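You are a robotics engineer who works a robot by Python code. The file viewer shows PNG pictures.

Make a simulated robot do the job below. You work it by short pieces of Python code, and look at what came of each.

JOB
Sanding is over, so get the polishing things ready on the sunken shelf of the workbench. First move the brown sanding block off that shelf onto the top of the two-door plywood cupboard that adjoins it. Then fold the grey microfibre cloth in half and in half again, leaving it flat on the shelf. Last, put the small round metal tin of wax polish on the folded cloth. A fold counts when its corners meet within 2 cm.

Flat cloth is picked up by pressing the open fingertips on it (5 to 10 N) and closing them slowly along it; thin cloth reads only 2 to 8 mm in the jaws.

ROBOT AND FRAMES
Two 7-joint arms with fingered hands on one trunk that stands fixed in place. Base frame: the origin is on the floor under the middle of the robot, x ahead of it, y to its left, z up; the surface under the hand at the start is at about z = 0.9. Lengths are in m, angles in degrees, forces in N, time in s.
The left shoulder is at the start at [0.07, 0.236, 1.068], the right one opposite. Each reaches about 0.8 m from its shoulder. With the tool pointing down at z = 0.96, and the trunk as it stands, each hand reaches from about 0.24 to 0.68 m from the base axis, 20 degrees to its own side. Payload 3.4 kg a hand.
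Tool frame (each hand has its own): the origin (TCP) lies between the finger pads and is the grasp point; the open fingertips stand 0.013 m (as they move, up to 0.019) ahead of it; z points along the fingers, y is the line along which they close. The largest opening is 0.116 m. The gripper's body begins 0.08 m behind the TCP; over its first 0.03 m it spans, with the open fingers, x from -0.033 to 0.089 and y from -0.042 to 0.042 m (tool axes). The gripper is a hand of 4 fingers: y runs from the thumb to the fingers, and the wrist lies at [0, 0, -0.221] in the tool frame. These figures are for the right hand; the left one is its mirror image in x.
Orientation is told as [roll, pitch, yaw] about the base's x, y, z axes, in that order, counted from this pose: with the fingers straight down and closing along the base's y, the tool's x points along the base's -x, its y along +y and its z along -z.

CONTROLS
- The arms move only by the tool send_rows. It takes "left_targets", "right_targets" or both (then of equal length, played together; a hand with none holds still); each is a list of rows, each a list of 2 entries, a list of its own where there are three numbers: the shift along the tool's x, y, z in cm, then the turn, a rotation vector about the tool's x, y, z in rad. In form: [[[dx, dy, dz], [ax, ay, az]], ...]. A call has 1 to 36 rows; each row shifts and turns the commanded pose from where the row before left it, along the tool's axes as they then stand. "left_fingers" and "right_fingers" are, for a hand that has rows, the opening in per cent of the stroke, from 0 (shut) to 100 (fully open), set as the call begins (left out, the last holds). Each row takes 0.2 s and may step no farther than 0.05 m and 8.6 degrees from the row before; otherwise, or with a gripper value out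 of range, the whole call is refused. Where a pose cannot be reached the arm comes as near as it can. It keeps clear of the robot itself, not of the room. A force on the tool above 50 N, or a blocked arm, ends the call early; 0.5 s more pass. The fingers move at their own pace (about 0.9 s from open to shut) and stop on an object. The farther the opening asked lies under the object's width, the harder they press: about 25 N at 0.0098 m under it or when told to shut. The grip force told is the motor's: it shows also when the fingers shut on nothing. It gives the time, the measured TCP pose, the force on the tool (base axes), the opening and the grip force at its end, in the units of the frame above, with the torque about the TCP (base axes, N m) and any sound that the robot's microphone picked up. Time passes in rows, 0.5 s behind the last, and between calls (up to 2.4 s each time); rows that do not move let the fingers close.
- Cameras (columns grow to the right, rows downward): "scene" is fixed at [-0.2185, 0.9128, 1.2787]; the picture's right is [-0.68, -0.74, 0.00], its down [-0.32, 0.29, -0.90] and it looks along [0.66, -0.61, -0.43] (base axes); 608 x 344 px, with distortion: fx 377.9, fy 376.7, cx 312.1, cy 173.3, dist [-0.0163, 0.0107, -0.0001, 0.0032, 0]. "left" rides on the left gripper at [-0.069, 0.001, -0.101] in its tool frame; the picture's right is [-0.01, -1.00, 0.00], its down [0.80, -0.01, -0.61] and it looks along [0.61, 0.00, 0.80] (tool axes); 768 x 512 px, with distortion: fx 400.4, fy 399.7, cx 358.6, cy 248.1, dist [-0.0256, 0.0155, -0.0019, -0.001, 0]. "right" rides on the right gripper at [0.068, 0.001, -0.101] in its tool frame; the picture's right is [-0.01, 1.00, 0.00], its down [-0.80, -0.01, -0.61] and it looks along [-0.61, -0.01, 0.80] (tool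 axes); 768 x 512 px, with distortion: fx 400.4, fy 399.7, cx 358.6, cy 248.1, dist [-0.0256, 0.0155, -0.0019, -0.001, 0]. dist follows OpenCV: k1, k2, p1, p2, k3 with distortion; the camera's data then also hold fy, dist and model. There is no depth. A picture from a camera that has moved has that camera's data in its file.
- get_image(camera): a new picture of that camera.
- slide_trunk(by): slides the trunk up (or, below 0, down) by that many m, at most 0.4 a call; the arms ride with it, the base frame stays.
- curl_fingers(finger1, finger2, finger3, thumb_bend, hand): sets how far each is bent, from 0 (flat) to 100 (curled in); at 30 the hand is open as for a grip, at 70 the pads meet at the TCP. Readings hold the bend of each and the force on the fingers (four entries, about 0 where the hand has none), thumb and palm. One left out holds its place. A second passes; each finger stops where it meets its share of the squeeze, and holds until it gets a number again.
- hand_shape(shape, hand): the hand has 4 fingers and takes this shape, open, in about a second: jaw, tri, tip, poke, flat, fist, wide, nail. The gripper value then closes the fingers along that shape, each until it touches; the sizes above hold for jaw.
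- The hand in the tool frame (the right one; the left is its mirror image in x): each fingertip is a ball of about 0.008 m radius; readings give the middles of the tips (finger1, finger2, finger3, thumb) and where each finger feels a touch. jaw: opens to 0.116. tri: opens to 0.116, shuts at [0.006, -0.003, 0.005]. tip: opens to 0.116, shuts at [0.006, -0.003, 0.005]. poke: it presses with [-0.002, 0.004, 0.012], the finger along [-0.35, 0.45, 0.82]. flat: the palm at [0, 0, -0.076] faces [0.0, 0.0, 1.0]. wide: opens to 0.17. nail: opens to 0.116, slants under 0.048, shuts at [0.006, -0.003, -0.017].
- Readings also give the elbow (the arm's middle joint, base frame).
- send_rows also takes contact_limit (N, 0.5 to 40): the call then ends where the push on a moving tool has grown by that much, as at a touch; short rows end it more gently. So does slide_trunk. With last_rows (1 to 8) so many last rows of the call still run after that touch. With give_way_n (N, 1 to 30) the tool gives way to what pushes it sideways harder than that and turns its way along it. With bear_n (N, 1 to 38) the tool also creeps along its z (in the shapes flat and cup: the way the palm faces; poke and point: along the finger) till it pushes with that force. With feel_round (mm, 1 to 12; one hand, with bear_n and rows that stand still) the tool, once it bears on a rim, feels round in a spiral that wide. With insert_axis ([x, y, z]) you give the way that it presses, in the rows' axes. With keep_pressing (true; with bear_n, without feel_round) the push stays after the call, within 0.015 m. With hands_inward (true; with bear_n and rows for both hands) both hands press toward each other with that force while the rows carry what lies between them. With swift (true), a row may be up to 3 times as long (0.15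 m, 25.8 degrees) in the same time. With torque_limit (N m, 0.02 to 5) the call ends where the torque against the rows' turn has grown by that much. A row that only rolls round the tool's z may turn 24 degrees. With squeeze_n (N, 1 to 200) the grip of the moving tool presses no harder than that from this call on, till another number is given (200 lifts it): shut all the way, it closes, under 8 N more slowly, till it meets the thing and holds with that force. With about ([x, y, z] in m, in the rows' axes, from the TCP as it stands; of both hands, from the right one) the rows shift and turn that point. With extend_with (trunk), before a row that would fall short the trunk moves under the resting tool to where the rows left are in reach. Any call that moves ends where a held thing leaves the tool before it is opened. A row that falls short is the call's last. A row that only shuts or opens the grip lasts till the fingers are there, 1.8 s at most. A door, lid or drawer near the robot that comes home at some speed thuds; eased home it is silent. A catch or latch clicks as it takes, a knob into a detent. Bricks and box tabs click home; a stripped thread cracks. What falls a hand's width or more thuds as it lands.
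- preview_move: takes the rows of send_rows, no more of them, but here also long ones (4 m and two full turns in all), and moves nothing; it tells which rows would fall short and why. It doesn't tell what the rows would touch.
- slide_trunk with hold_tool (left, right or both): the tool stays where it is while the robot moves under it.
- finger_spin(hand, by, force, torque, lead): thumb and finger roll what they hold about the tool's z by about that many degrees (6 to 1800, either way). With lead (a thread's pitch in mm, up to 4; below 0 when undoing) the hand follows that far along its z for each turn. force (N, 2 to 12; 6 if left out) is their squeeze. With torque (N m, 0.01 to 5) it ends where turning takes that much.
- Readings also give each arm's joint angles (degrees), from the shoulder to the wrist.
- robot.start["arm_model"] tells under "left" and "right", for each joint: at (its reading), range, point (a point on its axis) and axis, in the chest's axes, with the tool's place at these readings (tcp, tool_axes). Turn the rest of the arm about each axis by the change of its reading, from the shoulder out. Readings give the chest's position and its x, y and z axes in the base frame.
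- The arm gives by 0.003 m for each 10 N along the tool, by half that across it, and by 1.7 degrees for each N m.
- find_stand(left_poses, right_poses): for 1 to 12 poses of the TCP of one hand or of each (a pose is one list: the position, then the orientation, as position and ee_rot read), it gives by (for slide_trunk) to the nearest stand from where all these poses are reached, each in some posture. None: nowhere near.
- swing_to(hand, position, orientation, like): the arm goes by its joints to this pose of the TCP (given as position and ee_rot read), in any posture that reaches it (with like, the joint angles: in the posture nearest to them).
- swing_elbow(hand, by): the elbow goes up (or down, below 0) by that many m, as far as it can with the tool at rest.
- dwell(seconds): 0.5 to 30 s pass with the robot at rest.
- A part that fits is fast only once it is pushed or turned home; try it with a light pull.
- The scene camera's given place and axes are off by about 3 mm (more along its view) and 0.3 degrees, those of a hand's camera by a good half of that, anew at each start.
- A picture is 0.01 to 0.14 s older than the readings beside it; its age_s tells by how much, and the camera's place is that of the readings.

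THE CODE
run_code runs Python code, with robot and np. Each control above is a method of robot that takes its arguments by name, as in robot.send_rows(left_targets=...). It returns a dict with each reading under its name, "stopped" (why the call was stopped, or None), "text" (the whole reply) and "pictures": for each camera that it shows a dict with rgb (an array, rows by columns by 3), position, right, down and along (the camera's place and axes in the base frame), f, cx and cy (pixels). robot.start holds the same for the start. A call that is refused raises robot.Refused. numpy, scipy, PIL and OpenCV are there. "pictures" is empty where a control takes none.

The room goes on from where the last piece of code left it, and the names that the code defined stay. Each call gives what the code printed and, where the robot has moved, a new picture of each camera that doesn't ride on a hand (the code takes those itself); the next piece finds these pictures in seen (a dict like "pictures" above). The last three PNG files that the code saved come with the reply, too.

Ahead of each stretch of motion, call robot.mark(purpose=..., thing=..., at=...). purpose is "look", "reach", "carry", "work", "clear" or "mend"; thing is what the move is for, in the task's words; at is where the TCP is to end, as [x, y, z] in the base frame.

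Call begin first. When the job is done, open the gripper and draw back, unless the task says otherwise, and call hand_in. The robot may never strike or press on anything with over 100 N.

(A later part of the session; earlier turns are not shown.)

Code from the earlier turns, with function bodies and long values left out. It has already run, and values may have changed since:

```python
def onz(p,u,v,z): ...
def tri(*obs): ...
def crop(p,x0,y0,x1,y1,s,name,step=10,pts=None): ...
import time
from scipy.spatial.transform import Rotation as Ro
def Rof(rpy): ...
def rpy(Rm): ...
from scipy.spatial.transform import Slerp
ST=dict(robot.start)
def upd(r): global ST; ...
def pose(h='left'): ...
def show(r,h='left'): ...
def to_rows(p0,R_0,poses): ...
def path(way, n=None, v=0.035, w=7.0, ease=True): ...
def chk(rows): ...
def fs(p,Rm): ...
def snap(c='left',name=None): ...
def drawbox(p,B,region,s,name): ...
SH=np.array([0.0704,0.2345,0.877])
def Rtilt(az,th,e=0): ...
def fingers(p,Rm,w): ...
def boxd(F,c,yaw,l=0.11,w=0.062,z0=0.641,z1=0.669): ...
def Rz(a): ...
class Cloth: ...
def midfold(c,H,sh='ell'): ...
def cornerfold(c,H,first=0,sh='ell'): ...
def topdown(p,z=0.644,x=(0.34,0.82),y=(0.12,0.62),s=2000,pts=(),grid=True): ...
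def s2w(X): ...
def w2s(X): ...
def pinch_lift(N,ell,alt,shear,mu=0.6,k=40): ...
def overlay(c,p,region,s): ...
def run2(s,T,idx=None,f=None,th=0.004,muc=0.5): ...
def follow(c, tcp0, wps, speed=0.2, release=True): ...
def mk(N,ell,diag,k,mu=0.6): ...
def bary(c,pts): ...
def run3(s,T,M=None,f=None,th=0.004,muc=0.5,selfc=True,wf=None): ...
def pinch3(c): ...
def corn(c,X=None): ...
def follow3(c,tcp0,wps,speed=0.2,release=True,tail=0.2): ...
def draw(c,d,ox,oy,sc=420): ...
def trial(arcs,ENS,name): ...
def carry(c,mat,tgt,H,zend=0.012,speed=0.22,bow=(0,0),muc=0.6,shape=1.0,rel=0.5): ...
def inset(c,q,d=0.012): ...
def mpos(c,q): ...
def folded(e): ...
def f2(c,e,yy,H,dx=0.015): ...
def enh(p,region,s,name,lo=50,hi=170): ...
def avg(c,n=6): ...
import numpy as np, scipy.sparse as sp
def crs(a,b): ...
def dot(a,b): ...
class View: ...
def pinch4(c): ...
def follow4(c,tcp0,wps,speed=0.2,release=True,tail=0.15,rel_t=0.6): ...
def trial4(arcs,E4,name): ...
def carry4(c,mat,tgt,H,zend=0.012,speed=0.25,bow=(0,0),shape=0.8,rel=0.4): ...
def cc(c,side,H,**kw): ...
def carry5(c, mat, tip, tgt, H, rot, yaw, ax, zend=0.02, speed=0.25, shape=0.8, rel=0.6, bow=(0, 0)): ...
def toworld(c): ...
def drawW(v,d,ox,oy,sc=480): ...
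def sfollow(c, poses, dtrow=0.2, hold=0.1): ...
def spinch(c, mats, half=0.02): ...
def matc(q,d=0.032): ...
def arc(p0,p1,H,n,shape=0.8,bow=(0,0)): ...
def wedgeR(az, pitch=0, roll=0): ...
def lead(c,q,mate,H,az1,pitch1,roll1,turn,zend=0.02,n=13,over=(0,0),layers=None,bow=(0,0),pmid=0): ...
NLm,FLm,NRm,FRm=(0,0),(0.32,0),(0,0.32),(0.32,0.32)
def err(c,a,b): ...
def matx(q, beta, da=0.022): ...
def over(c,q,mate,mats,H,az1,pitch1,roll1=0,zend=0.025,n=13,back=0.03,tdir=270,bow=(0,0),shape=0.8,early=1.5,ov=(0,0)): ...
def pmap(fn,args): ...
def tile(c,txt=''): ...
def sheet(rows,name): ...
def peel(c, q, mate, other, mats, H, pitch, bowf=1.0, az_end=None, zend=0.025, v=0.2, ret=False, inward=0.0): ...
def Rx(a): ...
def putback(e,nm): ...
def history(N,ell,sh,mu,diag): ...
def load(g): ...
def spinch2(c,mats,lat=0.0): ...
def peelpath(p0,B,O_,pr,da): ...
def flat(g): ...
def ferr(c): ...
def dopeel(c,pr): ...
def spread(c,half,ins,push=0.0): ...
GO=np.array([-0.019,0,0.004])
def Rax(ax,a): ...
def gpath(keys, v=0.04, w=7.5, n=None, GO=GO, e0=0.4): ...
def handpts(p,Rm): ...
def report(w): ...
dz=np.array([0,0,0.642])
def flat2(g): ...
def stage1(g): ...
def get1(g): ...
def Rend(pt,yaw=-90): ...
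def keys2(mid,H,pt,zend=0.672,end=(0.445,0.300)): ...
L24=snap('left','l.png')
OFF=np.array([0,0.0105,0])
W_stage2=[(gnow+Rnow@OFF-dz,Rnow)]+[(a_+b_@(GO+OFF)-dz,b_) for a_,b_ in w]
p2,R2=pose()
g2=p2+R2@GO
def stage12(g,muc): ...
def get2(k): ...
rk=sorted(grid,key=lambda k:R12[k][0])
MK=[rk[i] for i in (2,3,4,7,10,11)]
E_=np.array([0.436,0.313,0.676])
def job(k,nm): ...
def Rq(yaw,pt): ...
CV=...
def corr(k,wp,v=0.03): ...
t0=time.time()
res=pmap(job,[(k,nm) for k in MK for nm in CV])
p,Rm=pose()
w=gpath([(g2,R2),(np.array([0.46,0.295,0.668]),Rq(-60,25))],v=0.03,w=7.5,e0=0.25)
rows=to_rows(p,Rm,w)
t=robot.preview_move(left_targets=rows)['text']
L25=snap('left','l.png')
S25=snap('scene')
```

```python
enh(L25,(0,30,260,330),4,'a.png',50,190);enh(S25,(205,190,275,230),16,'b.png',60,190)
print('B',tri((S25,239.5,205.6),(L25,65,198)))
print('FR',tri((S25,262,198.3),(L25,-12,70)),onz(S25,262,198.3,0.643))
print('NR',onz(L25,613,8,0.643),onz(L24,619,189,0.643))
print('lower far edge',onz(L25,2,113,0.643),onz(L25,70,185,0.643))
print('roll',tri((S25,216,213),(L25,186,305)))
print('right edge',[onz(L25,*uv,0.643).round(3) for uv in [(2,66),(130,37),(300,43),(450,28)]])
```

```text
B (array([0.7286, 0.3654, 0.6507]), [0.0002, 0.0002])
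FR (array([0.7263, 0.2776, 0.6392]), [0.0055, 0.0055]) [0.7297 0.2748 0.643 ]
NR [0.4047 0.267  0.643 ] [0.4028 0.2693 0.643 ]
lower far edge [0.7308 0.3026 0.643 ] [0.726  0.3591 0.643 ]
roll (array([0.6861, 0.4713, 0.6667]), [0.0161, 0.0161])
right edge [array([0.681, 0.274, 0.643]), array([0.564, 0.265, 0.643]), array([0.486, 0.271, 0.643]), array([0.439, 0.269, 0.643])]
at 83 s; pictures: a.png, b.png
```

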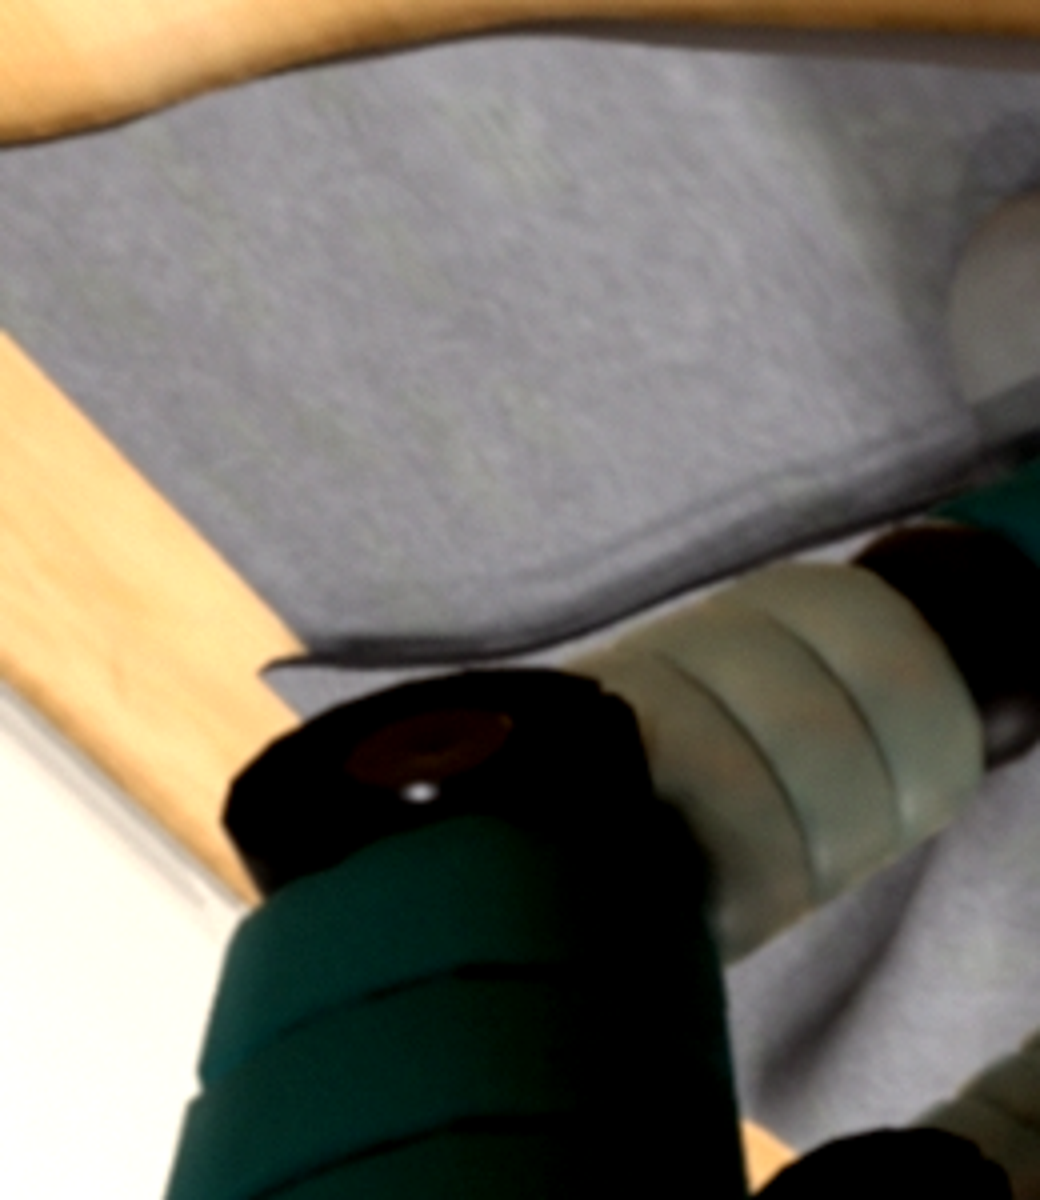

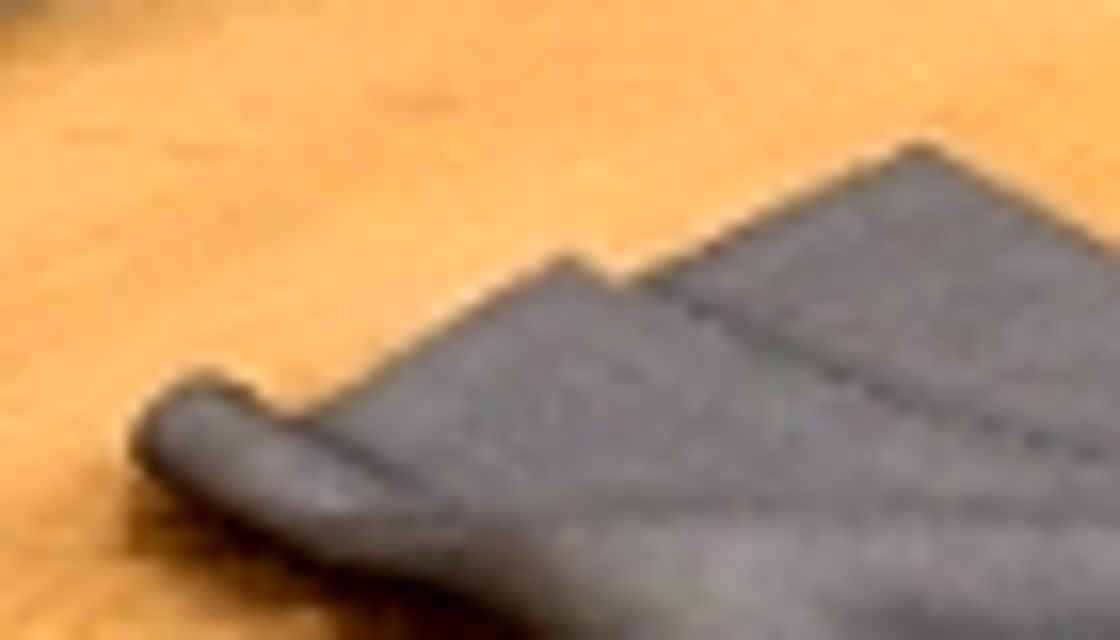

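```python
p,Rm=pose();g3=p+Rm@GO
Rrel=Rq(-8,46)
w=gpath([(g3,Rm),(np.array([0.4365,0.3125,0.677]),Rrel)],v=0.03,w=7.8,e0=0.2);rows=to_rows(p,Rm,w);print(chk(rows));report(w[-1:])
t=robot.preview_move(left_targets=rows)['text'];assert t.startswith('every'),t
robot.mark(purpose='work',thing='grey microfibre cloth, first fold',at=[float(x) for x in w[-1][0]])
show(robot.send_rows(left_targets=rows))
p,Rm=pose();f=Rm[:,2]
pb=np.array([0.668,0.385,0.735]);Rb=Rof([0,-32,-22]);sl=Slerp([0,1],Ro.from_matrix([Rm,Rb]))
w=[(p,Rm)]+path([(p,Rm),(p-0.04*f+[0,0,0.008],Rm),(np.array([0.45,0.30,0.765]),sl(0.3).as_matrix()),(np.array([0.57,0.35,0.765]),sl(0.7).as_matrix()),(pb,Rb)],v=0.036,w=7.5)
rows=to_rows(p,Rm,w);print(chk(rows))
t=robot.preview_move(left_targets=rows)['text'];assert t.startswith('every'),t
robot.mark(purpose='reach',thing='far left corner of the grey microfibre cloth',at=[0.71,0.38,0.668])
show(robot.send_rows(left_targets=rows,left_fingers=36))
L26=snap('left','l.png');S26=snap('scene');crop(S26,200,160,370,290,6,'b.png');topdown(S26,y=(0.15,0.65)).save('a.png')
```

```text
(8, np.float64(0.5878592551711002), np.float64(7.634782444081856))
[0.436 0.312 0.677] low 0.655 ymin 0.14 reach 0.271
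stopped: None t 86.0
   position [0.422, 0.3221, 0.6836]
   ee_rot [46.9, 9.9, -41.2]
   contact_force [0.7, 0.3, 0.3]
   gripper_width 0.0
   grasp_force 20.6
   finger forces [0.0, 0.0, 0.0, 0.0, 0.1, 0.0]
   joint angles [111.7, 58.3, -121.5, 136.0, -126.0, 106.4, -60.6]
   elbow [0.23, 0.4564, 0.9248]
   chest [0.0008, 0.0004, 0.8745]
  > left joints allow a turn about the tool's z of: [120.0, -240.0]
(14, np.float64(3.833639221608755), np.float64(6.822912296535273))
stopped: None t 90.2
   position [0.6678, 0.3861, 0.7351]
   ee_rot [-0.2, -32.0, -21.9]
   contact_force [-0.2, 0.1, -0.9]
   gripper_width 0.0423
   grasp_force 0.1
   finger forces [0.1, 0.1, 0.0, 0.1, 0.1, 0.1]
   joint angles [99.2, 54.2, -97.0, 61.7, -76.7, 62.0, -106.5]
   elbow [0.2515, 0.4414, 0.9073]
   chest [0.0016, 0.0003, 0.88]
  > left joints allow a turn about the tool's z of: [60.0, -280.0]
at 90 s; pictures: scene, l.png, b.png, a.png
```

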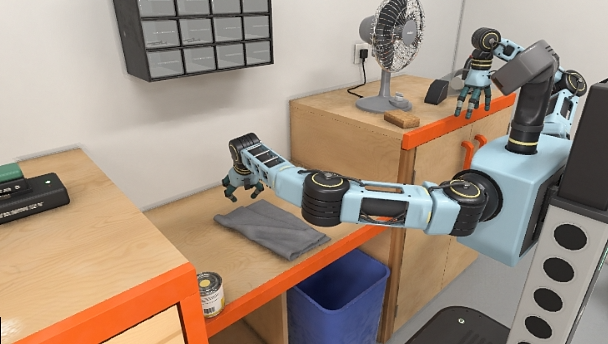

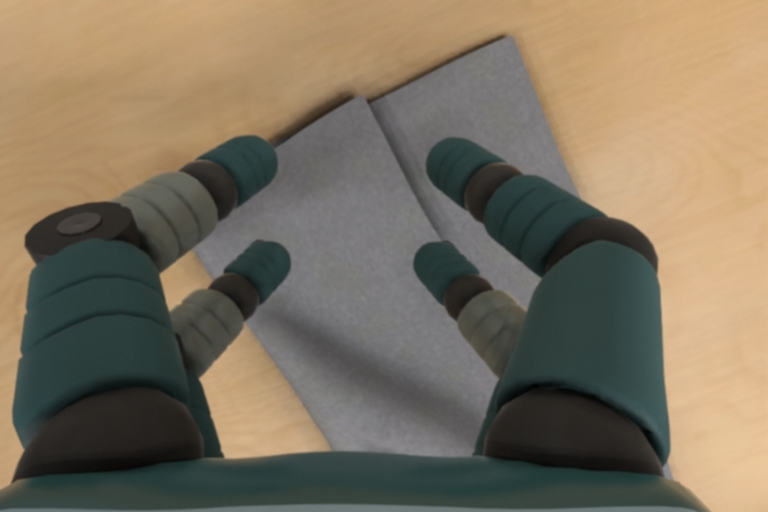

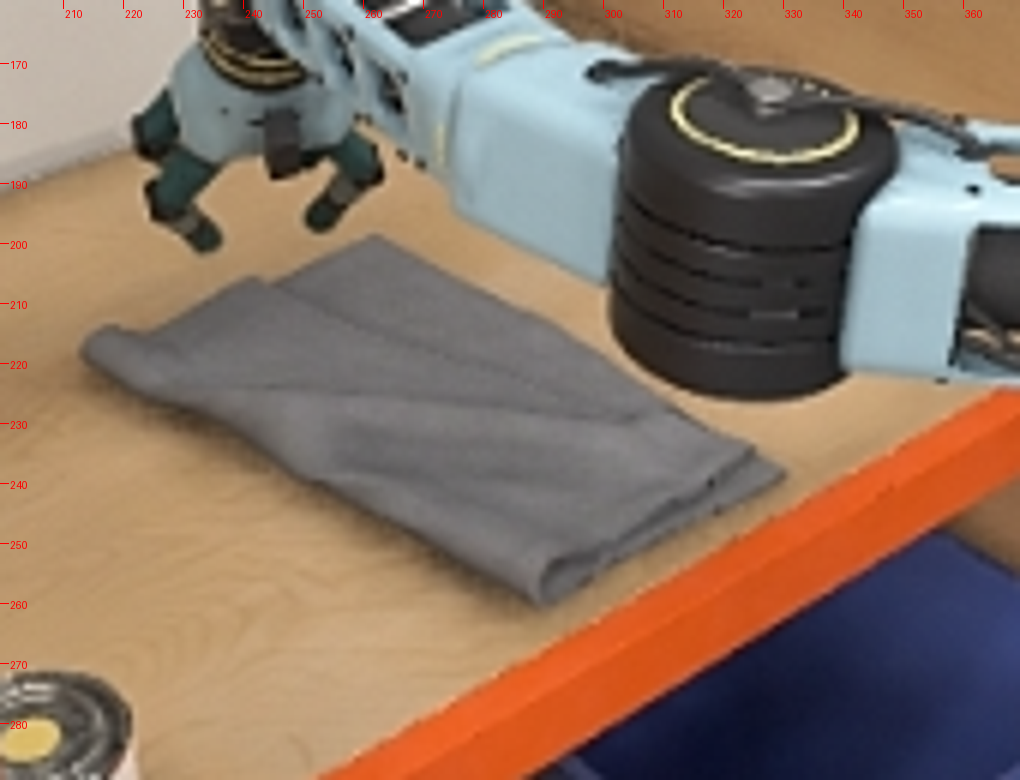

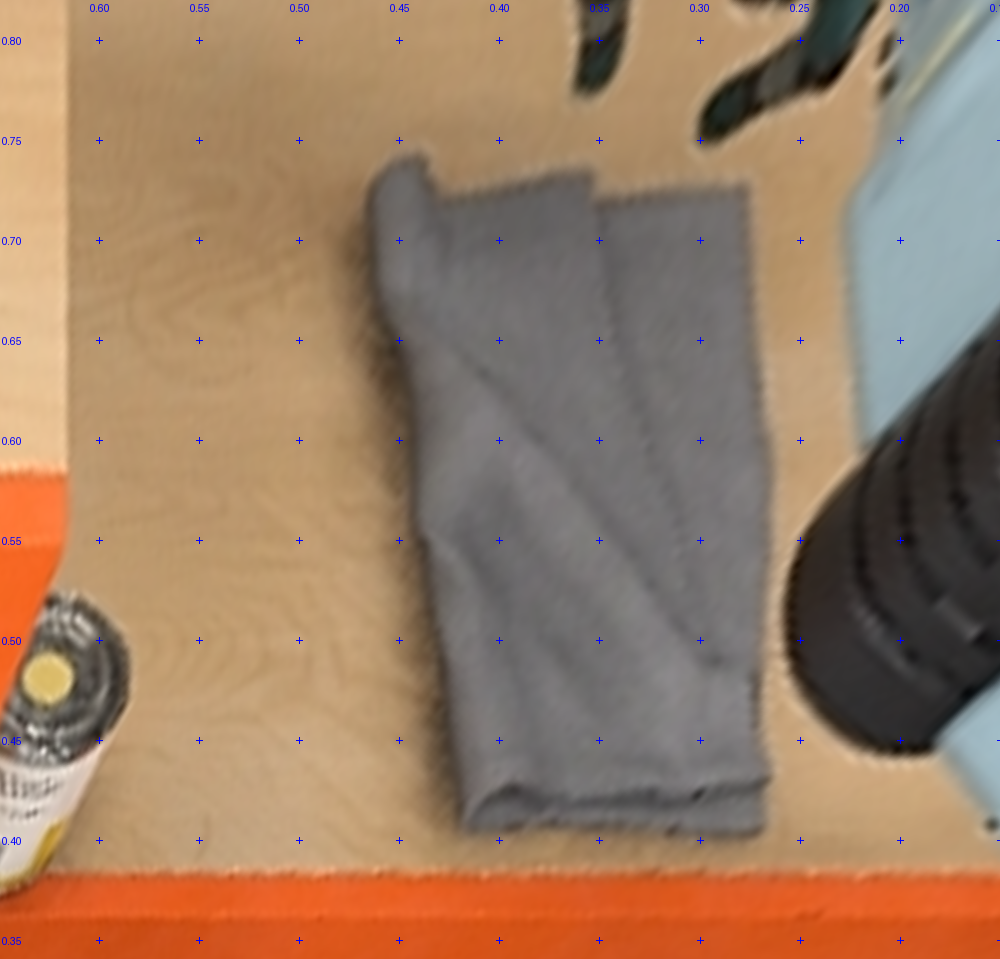

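```python
L27=snap('left','L27.png'); S27=snap('scene','S27.png')
print(pose())
import inspect
crop(S27,200,170,380,270,5,'S27c.png')
```

```text
(array([0.6678, 0.3861, 0.7351]), array([[-0.7868,  0.3747,  0.4904],
       [ 0.3163,  0.9271, -0.2009],
       [-0.5299, -0.003 , -0.848 ]]))
at 90 s; pictures: L27.png, S27.png, S27c.png
```

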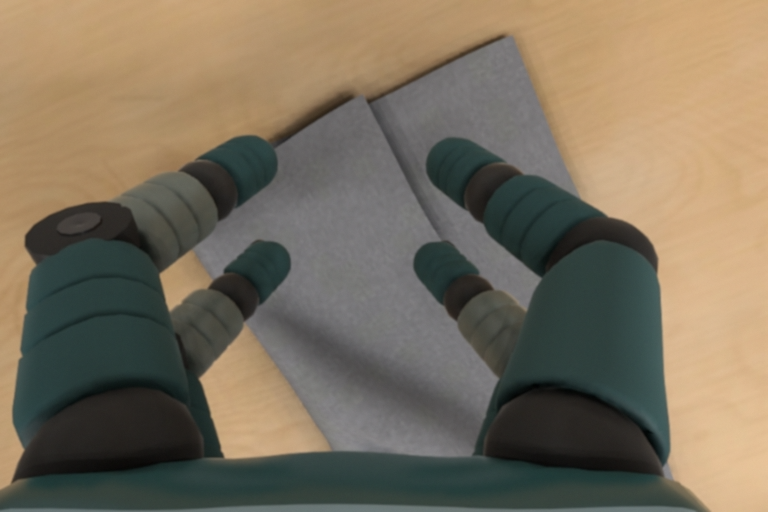

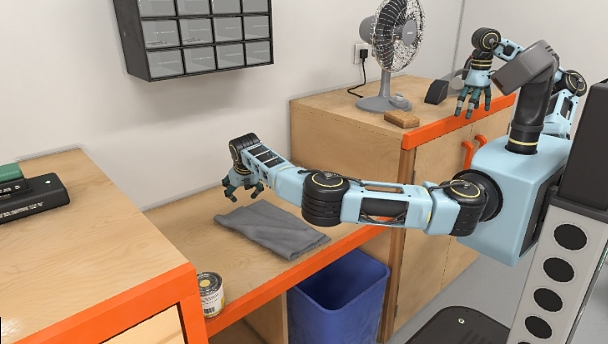

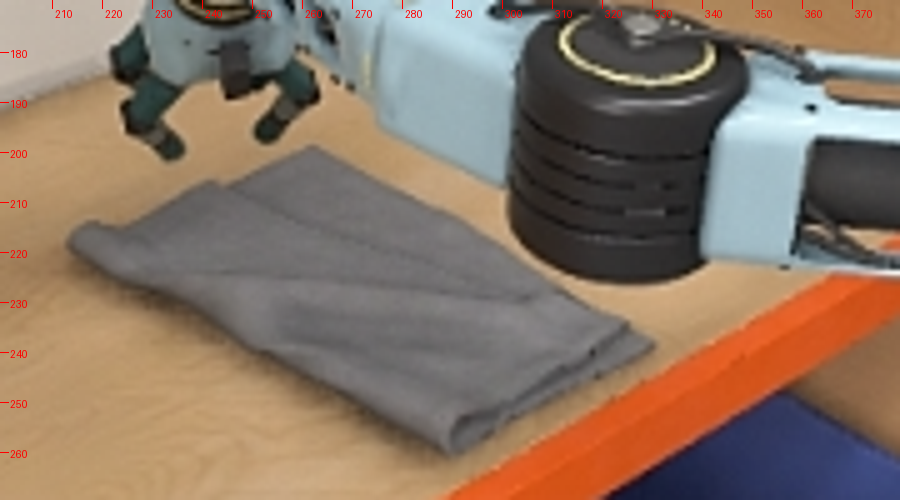

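```python
import dis
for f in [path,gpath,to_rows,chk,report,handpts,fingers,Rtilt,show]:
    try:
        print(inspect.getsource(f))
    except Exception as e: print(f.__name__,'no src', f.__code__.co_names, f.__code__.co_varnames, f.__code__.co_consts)
im=topdown(L27,0.648,(0.55,0.80),(0.22,0.52),3000)
print(type(im))
```

```text
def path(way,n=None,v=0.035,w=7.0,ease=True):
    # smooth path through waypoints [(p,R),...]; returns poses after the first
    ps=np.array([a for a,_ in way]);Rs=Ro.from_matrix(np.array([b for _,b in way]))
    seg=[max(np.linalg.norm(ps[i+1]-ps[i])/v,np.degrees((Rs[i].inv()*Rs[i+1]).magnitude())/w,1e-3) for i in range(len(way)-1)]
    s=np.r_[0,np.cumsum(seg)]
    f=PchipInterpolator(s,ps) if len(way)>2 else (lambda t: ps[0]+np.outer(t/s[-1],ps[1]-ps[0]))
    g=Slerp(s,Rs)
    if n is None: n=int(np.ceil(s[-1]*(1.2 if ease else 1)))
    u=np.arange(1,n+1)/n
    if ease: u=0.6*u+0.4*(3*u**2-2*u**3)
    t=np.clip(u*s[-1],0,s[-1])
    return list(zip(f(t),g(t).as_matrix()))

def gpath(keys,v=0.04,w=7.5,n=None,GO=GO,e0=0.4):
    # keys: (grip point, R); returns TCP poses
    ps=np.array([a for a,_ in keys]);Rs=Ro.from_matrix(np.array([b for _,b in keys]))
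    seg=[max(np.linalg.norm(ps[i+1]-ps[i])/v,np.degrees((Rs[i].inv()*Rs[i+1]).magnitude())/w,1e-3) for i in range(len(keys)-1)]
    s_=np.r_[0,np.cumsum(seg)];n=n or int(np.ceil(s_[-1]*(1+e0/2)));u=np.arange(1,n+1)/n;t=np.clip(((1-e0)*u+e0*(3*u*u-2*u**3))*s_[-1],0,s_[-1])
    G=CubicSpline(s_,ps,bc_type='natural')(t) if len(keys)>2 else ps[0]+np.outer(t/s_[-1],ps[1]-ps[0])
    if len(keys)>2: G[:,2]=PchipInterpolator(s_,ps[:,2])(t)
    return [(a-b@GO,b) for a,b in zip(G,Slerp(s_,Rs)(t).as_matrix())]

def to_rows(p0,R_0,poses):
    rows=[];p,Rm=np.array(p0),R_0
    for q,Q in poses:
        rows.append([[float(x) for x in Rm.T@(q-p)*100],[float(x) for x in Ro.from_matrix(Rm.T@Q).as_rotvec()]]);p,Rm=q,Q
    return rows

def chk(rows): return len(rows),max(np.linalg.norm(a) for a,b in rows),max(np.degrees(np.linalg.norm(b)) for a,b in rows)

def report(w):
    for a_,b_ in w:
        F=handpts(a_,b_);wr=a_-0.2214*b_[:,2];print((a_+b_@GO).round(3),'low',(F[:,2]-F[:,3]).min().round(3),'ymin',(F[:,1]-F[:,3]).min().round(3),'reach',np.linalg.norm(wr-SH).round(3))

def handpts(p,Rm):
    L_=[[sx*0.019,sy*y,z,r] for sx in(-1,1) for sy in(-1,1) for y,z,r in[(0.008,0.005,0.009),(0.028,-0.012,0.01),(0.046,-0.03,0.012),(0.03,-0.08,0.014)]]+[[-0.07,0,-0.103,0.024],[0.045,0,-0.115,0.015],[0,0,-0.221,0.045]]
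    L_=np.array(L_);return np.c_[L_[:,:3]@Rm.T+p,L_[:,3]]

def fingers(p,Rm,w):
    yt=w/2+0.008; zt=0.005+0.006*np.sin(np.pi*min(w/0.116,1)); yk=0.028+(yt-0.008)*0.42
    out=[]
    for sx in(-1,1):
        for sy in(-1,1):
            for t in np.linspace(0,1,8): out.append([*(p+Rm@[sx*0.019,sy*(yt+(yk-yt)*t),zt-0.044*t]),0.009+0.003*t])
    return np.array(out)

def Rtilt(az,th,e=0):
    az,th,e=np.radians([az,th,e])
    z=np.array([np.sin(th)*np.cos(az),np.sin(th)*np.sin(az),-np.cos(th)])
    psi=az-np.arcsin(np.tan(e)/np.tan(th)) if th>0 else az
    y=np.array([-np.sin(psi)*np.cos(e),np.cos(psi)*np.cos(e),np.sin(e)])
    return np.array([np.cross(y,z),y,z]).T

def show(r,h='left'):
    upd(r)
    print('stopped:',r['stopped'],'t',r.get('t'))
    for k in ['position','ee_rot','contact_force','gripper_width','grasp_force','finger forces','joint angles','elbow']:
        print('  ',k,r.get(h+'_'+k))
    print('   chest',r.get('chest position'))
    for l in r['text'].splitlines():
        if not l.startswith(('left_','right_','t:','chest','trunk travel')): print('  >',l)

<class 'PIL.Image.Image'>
at 90 s; pictures: none, as the robot has not moved
```

```python
topdown(L27,0.648,(0.55,0.80),(0.22,0.52),3000).save('td1.png')
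topdown(S27,0.648,(0.36,0.80),(0.22,0.52),2200).save('td2.png')
enh(L27,(180,10,620,460),2,'L27e.png',lo=70,hi=170)
```

```text
at 90 s; pictures: td1.png, td2.png, L27e.png
```

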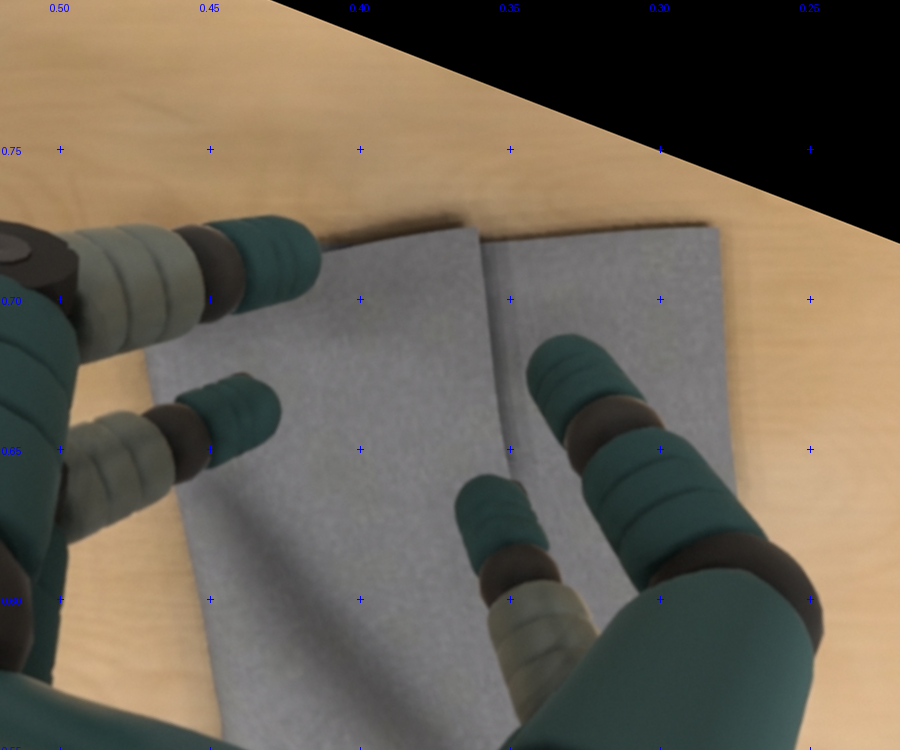

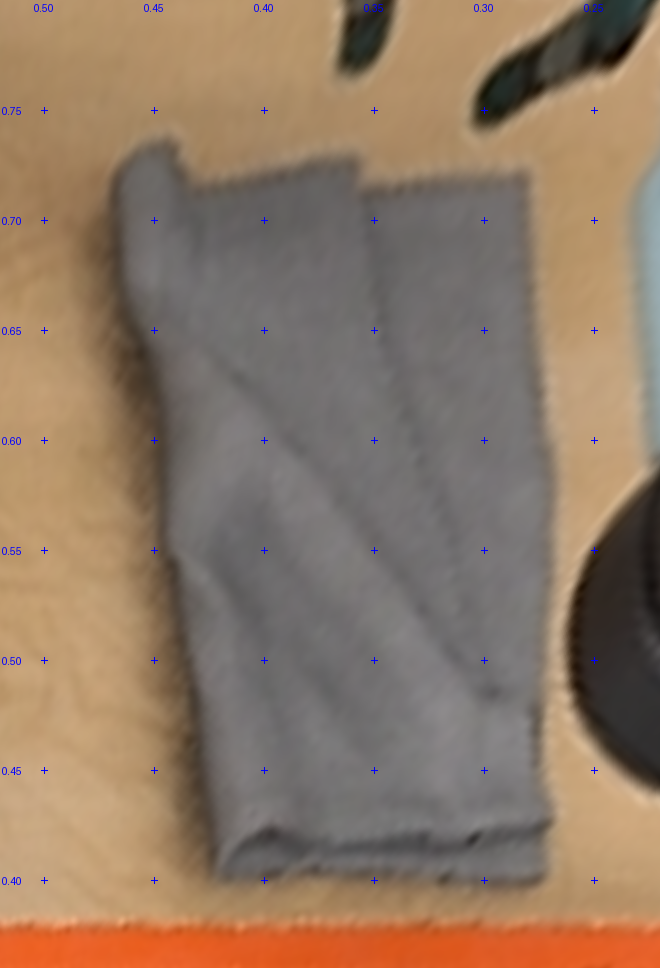

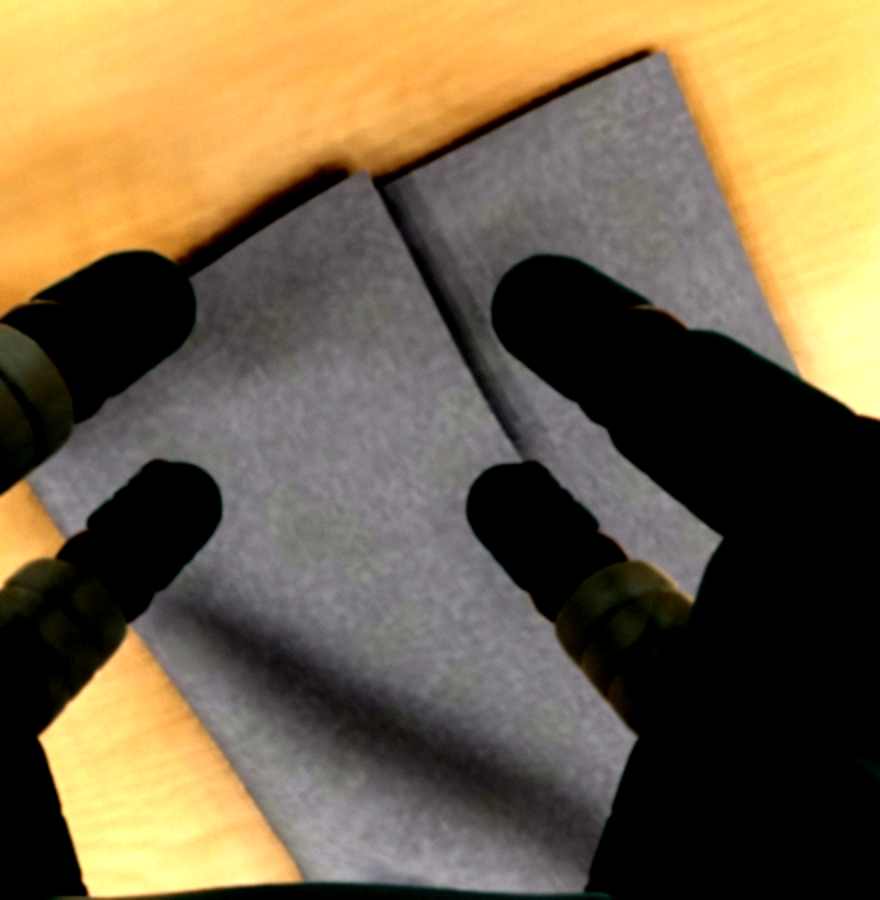

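```python
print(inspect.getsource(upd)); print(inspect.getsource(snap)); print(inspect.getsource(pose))
r=robot.get_image(camera='left')
print(r['text'])
print([k for k in r.keys()])
print(ST)
```

```text
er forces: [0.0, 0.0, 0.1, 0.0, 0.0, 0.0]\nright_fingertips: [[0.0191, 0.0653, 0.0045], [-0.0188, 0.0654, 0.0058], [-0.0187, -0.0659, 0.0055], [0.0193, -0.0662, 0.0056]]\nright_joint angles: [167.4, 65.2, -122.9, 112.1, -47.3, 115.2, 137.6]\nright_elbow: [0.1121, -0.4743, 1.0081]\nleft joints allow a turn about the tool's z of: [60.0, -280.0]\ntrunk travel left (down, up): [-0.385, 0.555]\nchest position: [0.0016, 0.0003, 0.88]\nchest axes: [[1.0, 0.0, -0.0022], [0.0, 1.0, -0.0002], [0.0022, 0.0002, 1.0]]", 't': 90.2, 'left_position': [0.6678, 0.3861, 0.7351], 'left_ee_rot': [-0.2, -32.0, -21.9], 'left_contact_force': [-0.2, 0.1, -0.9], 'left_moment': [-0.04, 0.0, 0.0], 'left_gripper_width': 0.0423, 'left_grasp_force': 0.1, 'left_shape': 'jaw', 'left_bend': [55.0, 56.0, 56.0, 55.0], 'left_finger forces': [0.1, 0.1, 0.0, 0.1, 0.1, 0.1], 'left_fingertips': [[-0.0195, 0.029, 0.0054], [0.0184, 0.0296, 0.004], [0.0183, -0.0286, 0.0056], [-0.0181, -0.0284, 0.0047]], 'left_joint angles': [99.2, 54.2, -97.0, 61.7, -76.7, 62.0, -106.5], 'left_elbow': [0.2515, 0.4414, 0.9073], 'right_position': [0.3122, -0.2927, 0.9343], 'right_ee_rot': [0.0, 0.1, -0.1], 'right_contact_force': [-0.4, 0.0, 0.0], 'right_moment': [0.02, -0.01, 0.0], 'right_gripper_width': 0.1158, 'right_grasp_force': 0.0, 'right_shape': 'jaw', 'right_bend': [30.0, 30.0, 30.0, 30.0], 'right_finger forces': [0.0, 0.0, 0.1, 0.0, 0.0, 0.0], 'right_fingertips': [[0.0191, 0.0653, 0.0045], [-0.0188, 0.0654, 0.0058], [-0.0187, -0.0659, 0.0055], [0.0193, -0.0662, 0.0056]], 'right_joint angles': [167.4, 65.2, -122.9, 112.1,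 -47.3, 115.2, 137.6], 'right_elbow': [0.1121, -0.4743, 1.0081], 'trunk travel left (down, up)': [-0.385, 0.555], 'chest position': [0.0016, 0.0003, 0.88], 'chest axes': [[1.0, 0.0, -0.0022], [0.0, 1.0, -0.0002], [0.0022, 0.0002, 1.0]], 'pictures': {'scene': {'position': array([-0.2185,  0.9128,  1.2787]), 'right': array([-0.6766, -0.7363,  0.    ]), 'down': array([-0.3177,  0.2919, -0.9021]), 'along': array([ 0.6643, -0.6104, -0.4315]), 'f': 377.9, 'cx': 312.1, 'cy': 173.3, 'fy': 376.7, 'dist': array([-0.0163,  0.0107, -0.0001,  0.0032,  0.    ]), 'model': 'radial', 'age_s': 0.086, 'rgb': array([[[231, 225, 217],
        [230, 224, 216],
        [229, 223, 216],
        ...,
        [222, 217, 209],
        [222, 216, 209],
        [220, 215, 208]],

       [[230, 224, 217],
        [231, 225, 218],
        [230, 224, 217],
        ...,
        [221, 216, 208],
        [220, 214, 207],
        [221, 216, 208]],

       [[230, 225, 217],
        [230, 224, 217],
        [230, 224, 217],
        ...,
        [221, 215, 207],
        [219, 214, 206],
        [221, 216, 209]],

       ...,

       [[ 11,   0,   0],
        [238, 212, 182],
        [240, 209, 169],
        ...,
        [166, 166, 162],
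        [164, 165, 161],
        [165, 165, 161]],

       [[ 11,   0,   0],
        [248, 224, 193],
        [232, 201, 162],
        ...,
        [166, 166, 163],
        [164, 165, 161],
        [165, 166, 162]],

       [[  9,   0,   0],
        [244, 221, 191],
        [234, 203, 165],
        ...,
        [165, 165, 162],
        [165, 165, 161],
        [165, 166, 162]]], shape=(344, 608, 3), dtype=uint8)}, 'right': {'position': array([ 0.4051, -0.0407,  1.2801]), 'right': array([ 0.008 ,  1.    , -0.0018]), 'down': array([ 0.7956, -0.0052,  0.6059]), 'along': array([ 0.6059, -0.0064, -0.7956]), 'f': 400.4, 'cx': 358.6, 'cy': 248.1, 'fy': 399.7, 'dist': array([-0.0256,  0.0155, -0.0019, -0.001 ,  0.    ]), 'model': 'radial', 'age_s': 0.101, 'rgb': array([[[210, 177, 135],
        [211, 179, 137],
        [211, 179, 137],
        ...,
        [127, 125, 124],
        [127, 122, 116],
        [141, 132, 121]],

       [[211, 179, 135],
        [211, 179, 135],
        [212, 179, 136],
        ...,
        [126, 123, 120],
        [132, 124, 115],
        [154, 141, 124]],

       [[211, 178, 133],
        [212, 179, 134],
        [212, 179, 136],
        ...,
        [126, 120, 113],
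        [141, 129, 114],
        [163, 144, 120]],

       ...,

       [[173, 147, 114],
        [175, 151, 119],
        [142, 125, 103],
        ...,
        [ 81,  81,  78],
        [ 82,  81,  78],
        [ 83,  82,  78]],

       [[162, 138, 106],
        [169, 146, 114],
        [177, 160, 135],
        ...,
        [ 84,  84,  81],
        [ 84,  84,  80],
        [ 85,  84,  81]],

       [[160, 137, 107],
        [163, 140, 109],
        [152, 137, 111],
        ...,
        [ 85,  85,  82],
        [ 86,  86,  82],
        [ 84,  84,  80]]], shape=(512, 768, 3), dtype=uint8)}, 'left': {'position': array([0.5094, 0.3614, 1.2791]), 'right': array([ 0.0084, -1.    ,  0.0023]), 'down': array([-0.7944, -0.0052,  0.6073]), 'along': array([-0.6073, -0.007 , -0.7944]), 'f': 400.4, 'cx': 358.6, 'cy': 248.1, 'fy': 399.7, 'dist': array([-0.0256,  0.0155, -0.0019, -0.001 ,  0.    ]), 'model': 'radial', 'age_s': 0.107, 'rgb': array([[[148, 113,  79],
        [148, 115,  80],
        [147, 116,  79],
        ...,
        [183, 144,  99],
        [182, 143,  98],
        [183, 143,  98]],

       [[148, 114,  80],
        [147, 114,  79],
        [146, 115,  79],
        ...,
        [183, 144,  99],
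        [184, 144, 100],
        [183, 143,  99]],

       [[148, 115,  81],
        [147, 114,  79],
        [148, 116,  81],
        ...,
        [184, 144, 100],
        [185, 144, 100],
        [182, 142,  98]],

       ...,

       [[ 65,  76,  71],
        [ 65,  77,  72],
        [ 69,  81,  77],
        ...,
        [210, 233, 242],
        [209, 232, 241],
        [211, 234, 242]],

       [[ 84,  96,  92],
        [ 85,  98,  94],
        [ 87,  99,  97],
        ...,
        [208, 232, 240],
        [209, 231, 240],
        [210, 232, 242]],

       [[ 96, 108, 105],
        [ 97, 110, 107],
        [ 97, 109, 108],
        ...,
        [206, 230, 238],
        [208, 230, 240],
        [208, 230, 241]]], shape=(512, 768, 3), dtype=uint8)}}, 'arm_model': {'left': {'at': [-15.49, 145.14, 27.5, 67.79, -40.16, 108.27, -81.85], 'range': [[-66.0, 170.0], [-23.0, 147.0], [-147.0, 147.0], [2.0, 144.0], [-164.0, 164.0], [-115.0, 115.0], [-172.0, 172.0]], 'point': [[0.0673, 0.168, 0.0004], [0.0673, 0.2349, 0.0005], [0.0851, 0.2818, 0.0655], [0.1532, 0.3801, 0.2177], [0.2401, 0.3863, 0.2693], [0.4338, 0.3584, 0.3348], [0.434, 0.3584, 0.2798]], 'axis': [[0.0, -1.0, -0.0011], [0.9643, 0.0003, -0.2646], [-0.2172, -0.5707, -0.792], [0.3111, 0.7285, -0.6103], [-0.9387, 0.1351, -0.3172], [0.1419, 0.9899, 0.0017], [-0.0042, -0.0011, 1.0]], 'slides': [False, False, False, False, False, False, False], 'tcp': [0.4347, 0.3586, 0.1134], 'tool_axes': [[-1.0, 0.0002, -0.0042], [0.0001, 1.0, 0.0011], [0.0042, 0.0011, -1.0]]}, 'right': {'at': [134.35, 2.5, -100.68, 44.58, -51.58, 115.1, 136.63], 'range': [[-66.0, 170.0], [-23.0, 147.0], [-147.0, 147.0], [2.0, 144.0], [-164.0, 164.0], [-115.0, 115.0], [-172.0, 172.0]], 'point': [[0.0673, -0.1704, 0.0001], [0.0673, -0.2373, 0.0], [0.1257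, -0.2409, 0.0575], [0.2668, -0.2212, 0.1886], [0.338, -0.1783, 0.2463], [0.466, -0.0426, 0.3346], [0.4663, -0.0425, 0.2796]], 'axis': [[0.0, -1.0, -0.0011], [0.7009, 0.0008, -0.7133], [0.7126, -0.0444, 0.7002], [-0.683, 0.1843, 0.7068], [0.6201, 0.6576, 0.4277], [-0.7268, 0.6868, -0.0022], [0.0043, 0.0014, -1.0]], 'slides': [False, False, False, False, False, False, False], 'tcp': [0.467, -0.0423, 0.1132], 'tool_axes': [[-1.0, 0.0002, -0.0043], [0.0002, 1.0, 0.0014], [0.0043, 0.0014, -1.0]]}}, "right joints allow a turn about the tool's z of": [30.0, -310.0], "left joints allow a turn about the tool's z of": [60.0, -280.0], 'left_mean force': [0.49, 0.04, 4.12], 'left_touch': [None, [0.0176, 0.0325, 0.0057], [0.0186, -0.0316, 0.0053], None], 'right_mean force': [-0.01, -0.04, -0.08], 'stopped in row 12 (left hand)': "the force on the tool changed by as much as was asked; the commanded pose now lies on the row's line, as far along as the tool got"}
at 90 s; pictures: none, as the robot has not moved
```

```python
GL=np.array([0.0185,0,0.005])
RB=Rof([0,-36,-28])
cB=np.array([0.703,0.3847,0.664])
p,Rm=pose()
tp=cB-RB@GL
print(tp,np.linalg.norm(tp-0.2214*RB[:,2]-SH))
w=path([(p,Rm),(tp,RB)],n=5)
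rows=to_rows(p,Rm,w);print(chk(rows))
print(robot.preview_move(left_targets=rows)['text'][:400])
```

```text
[0.7136 0.3791 0.6789] 0.567247509378008
(5, np.float64(1.7364655384307597), np.float64(1.7169787965087662))
every row is in reach
left fingertips at the last pose, as now bent (base frame): [[0.742, 0.394, 0.686], [0.715, 0.409, 0.664], [0.688, 0.358, 0.663], [0.715, 0.343, 0.686]]
at 90 s; pictures: scene
```

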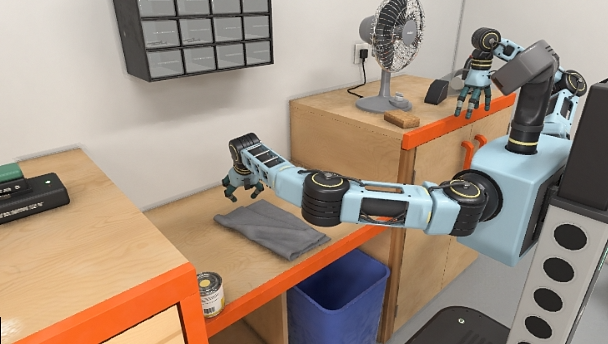

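```python
robot.mark(purpose='reach',thing='grey microfibre cloth (top far corner)',at=[0.714,0.379,0.669])
r=robot.send_rows(left_targets=rows,left_fingers=66)
show(r)
def tips(r=None):
    p,Rm=pose(); return np.array(ST['left_fingertips'])@Rm.T+p
print(tips().round(4))
L28=snap('left','L28.png')
topdown(L28,0.650,(0.62,0.78),(0.26,0.48),4000,pts=[t for t in tips()]).save('td1.png')
```

```text
stopped: None t 91.8
   position [0.7148, 0.3795, 0.6776]
   ee_rot [0.4, -35.9, -28.5]
   contact_force [0.5, -0.8, -0.3]
   gripper_width 0.0757
   grasp_force 0.1
   finger forces [0.1, 0.0, 0.0, 0.1, 0.1, 0.0]
   joint angles [88.1, 40.9, -91.1, 37.6, -67.9, 57.3, -128.3]
   elbow [0.2949, 0.3938, 0.8712]
   chest [0.0018, 0.0003, 0.88]
  > left joints allow a turn about the tool's z of: [40.0, -310.0]
[[0.7528 0.4114 0.6851]
 [0.725  0.4259 0.6636]
 [0.6814 0.3444 0.6618]
 [0.7089 0.3304 0.6849]]
at 92 s; pictures: scene, L28.png, td1.png
```

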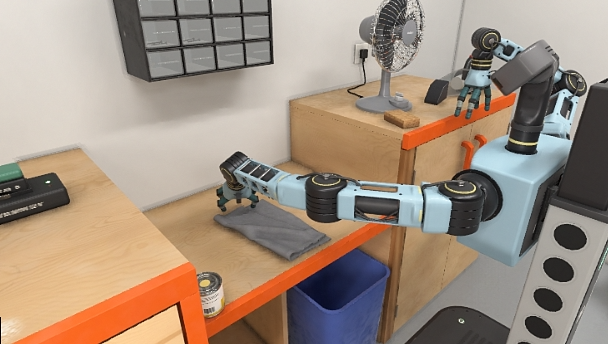

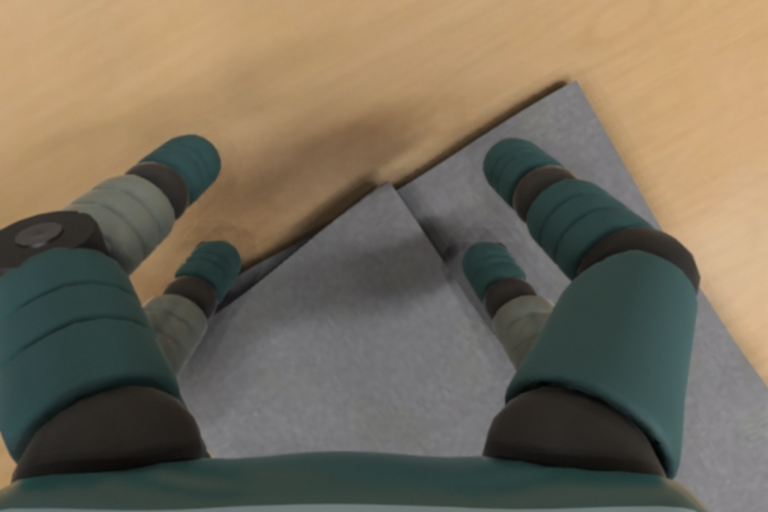

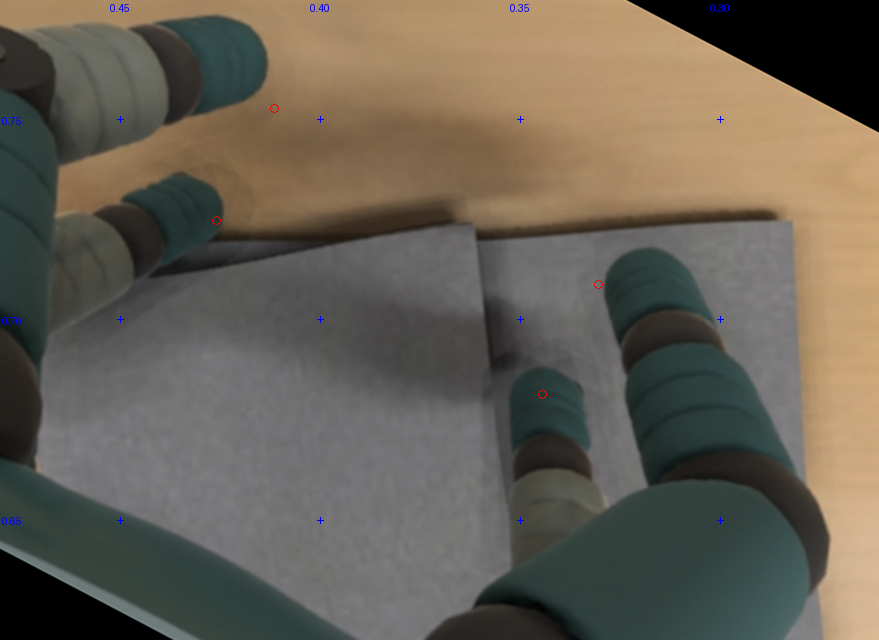

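```python
enh(L28,(190,60,620,340),2.4,'L28e.png',lo=40,hi=170)
crop(L28,370,165,430,215,12,'c1.png');crop(L27,340,80,400,130,12,'c2.png')
print(tri((L27,361.5,95.5),(L28,389.5,182.5)))
print(tri((L27,512.5,36.5),(L28,576.5,81)))
print(L27['position'],L28['position'])
```

```text
Traceback (most recent call last):
  File "code84", line 1, in <module>
    enh(L28,(190,60,620,340),2.4,'L28e.png',lo=40,hi=170)
    ~~~^^^^^^^^^^^^^^^^^^^^^^^^^^^^^^^^^^^^^^^^^^^^^^^^^^
  File "code37", line 4, in enh
    Image.fromarray(np.clip((g-lo)/(hi-lo)*255,0,255).astype(np.uint8)).resize(((x1-x0)*s,(y1-y0)*s),Image.BICUBIC).save(name)
    ~~~~~~~~~~~~~~~~~~~~~~~~~~~~~~~~~~~~~~~~~~~~~~~~~~~~~~~~~~~~~~~~~~~~~~~~~~^^^^^^^^^^^^^^^^^^^^^^^^^^^^^^^^^^^^^
TypeError: 'float' object cannot be interpreted as an integer
at 92 s; pictures: none, as the robot has not moved
```

```python
enh(L28,(190,60,620,340),2,'L28e.png',lo=40,hi=170)
crop(L28,365,165,425,215,12,'c1.png');crop(L27,340,80,400,130,12,'c2.png')
print(tri((L27,361.5,95.5),(L28,389.5,182.5)))
print(tri((L27,512.5,36.5),(L28,576.5,81)))
print(L27['position'],L28['position'])
```

```text
(array([0.7235, 0.3615, 0.649 ]), [0.0001, 0.0001])
(array([0.7246, 0.2778, 0.6434]), [0.0004, 0.0004])
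[0.6707 0.3856 0.8556] [0.7103 0.3815 0.8002]
at 92 s; pictures: L28e.png, c1.png, c2.png
```

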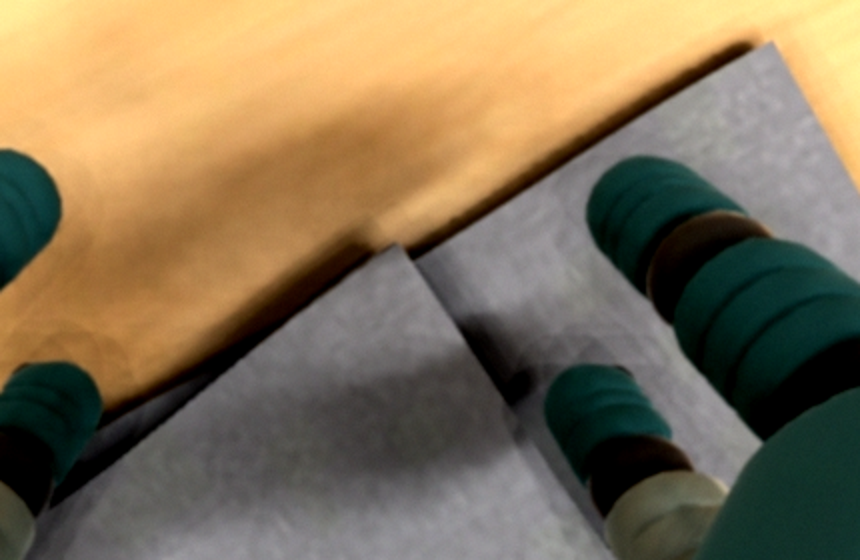

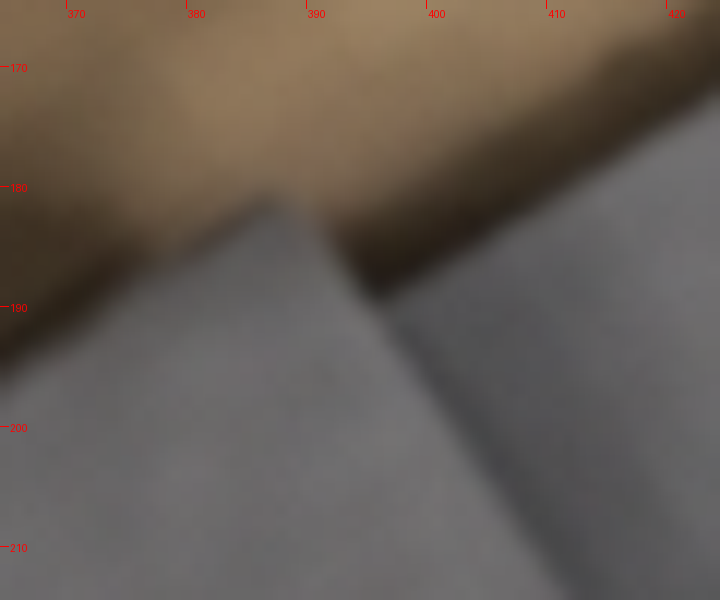

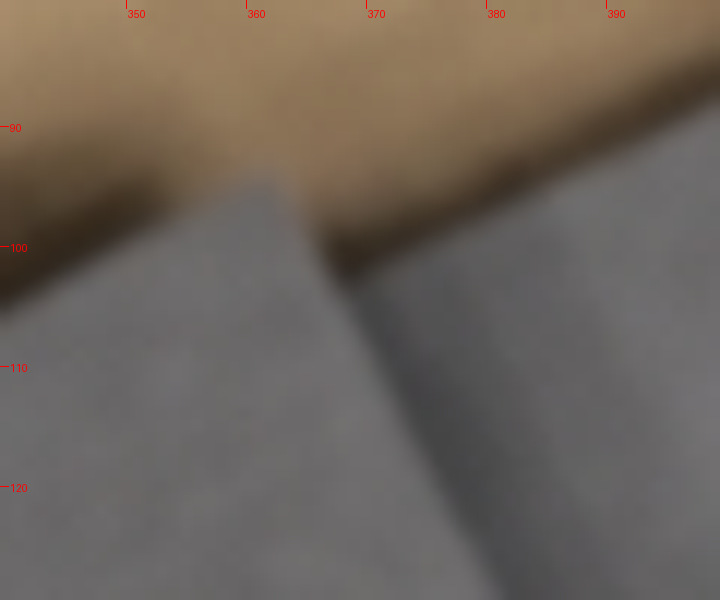

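```python
p,Rm=pose()
dn=lambda mm:[[float(x) for x in Rm.T@np.array([0,0,-mm/10])],[0,0,0]]
rows=[dn(3),dn(2)]+[dn(1)]*8+[dn(-1.2)]
r=robot.send_rows(left_targets=rows,contact_limit=1.5,last_rows=1)
show(r);print(tips().round(4),r.get('left_touch'))
L29=snap('left','L29.png')
```

```text
stopped: None t 95.0
   position [0.7125, 0.3784, 0.6662]
   ee_rot [0.4, -35.9, -28.3]
   contact_force [0.1, -0.8, 1.4]
   gripper_width 0.0756
   grasp_force 0.1
   finger forces [0.1, 0.1, 0.1, 0.0, 0.1, 0.1]
   joint angles [86.8, 41.0, -91.0, 38.0, -67.9, 56.0, -128.5]
   elbow [0.2949, 0.3942, 0.8655]
   chest [0.0018, 0.0002, 0.88]
  > left joints allow a turn about the tool's z of: [40.0, -310.0]
[[0.7504 0.4104 0.6737]
 [0.7225 0.4248 0.6522]
 [0.6792 0.3432 0.6504]
 [0.7068 0.3293 0.6735]] None
at 95 s; pictures: scene, L29.png
```

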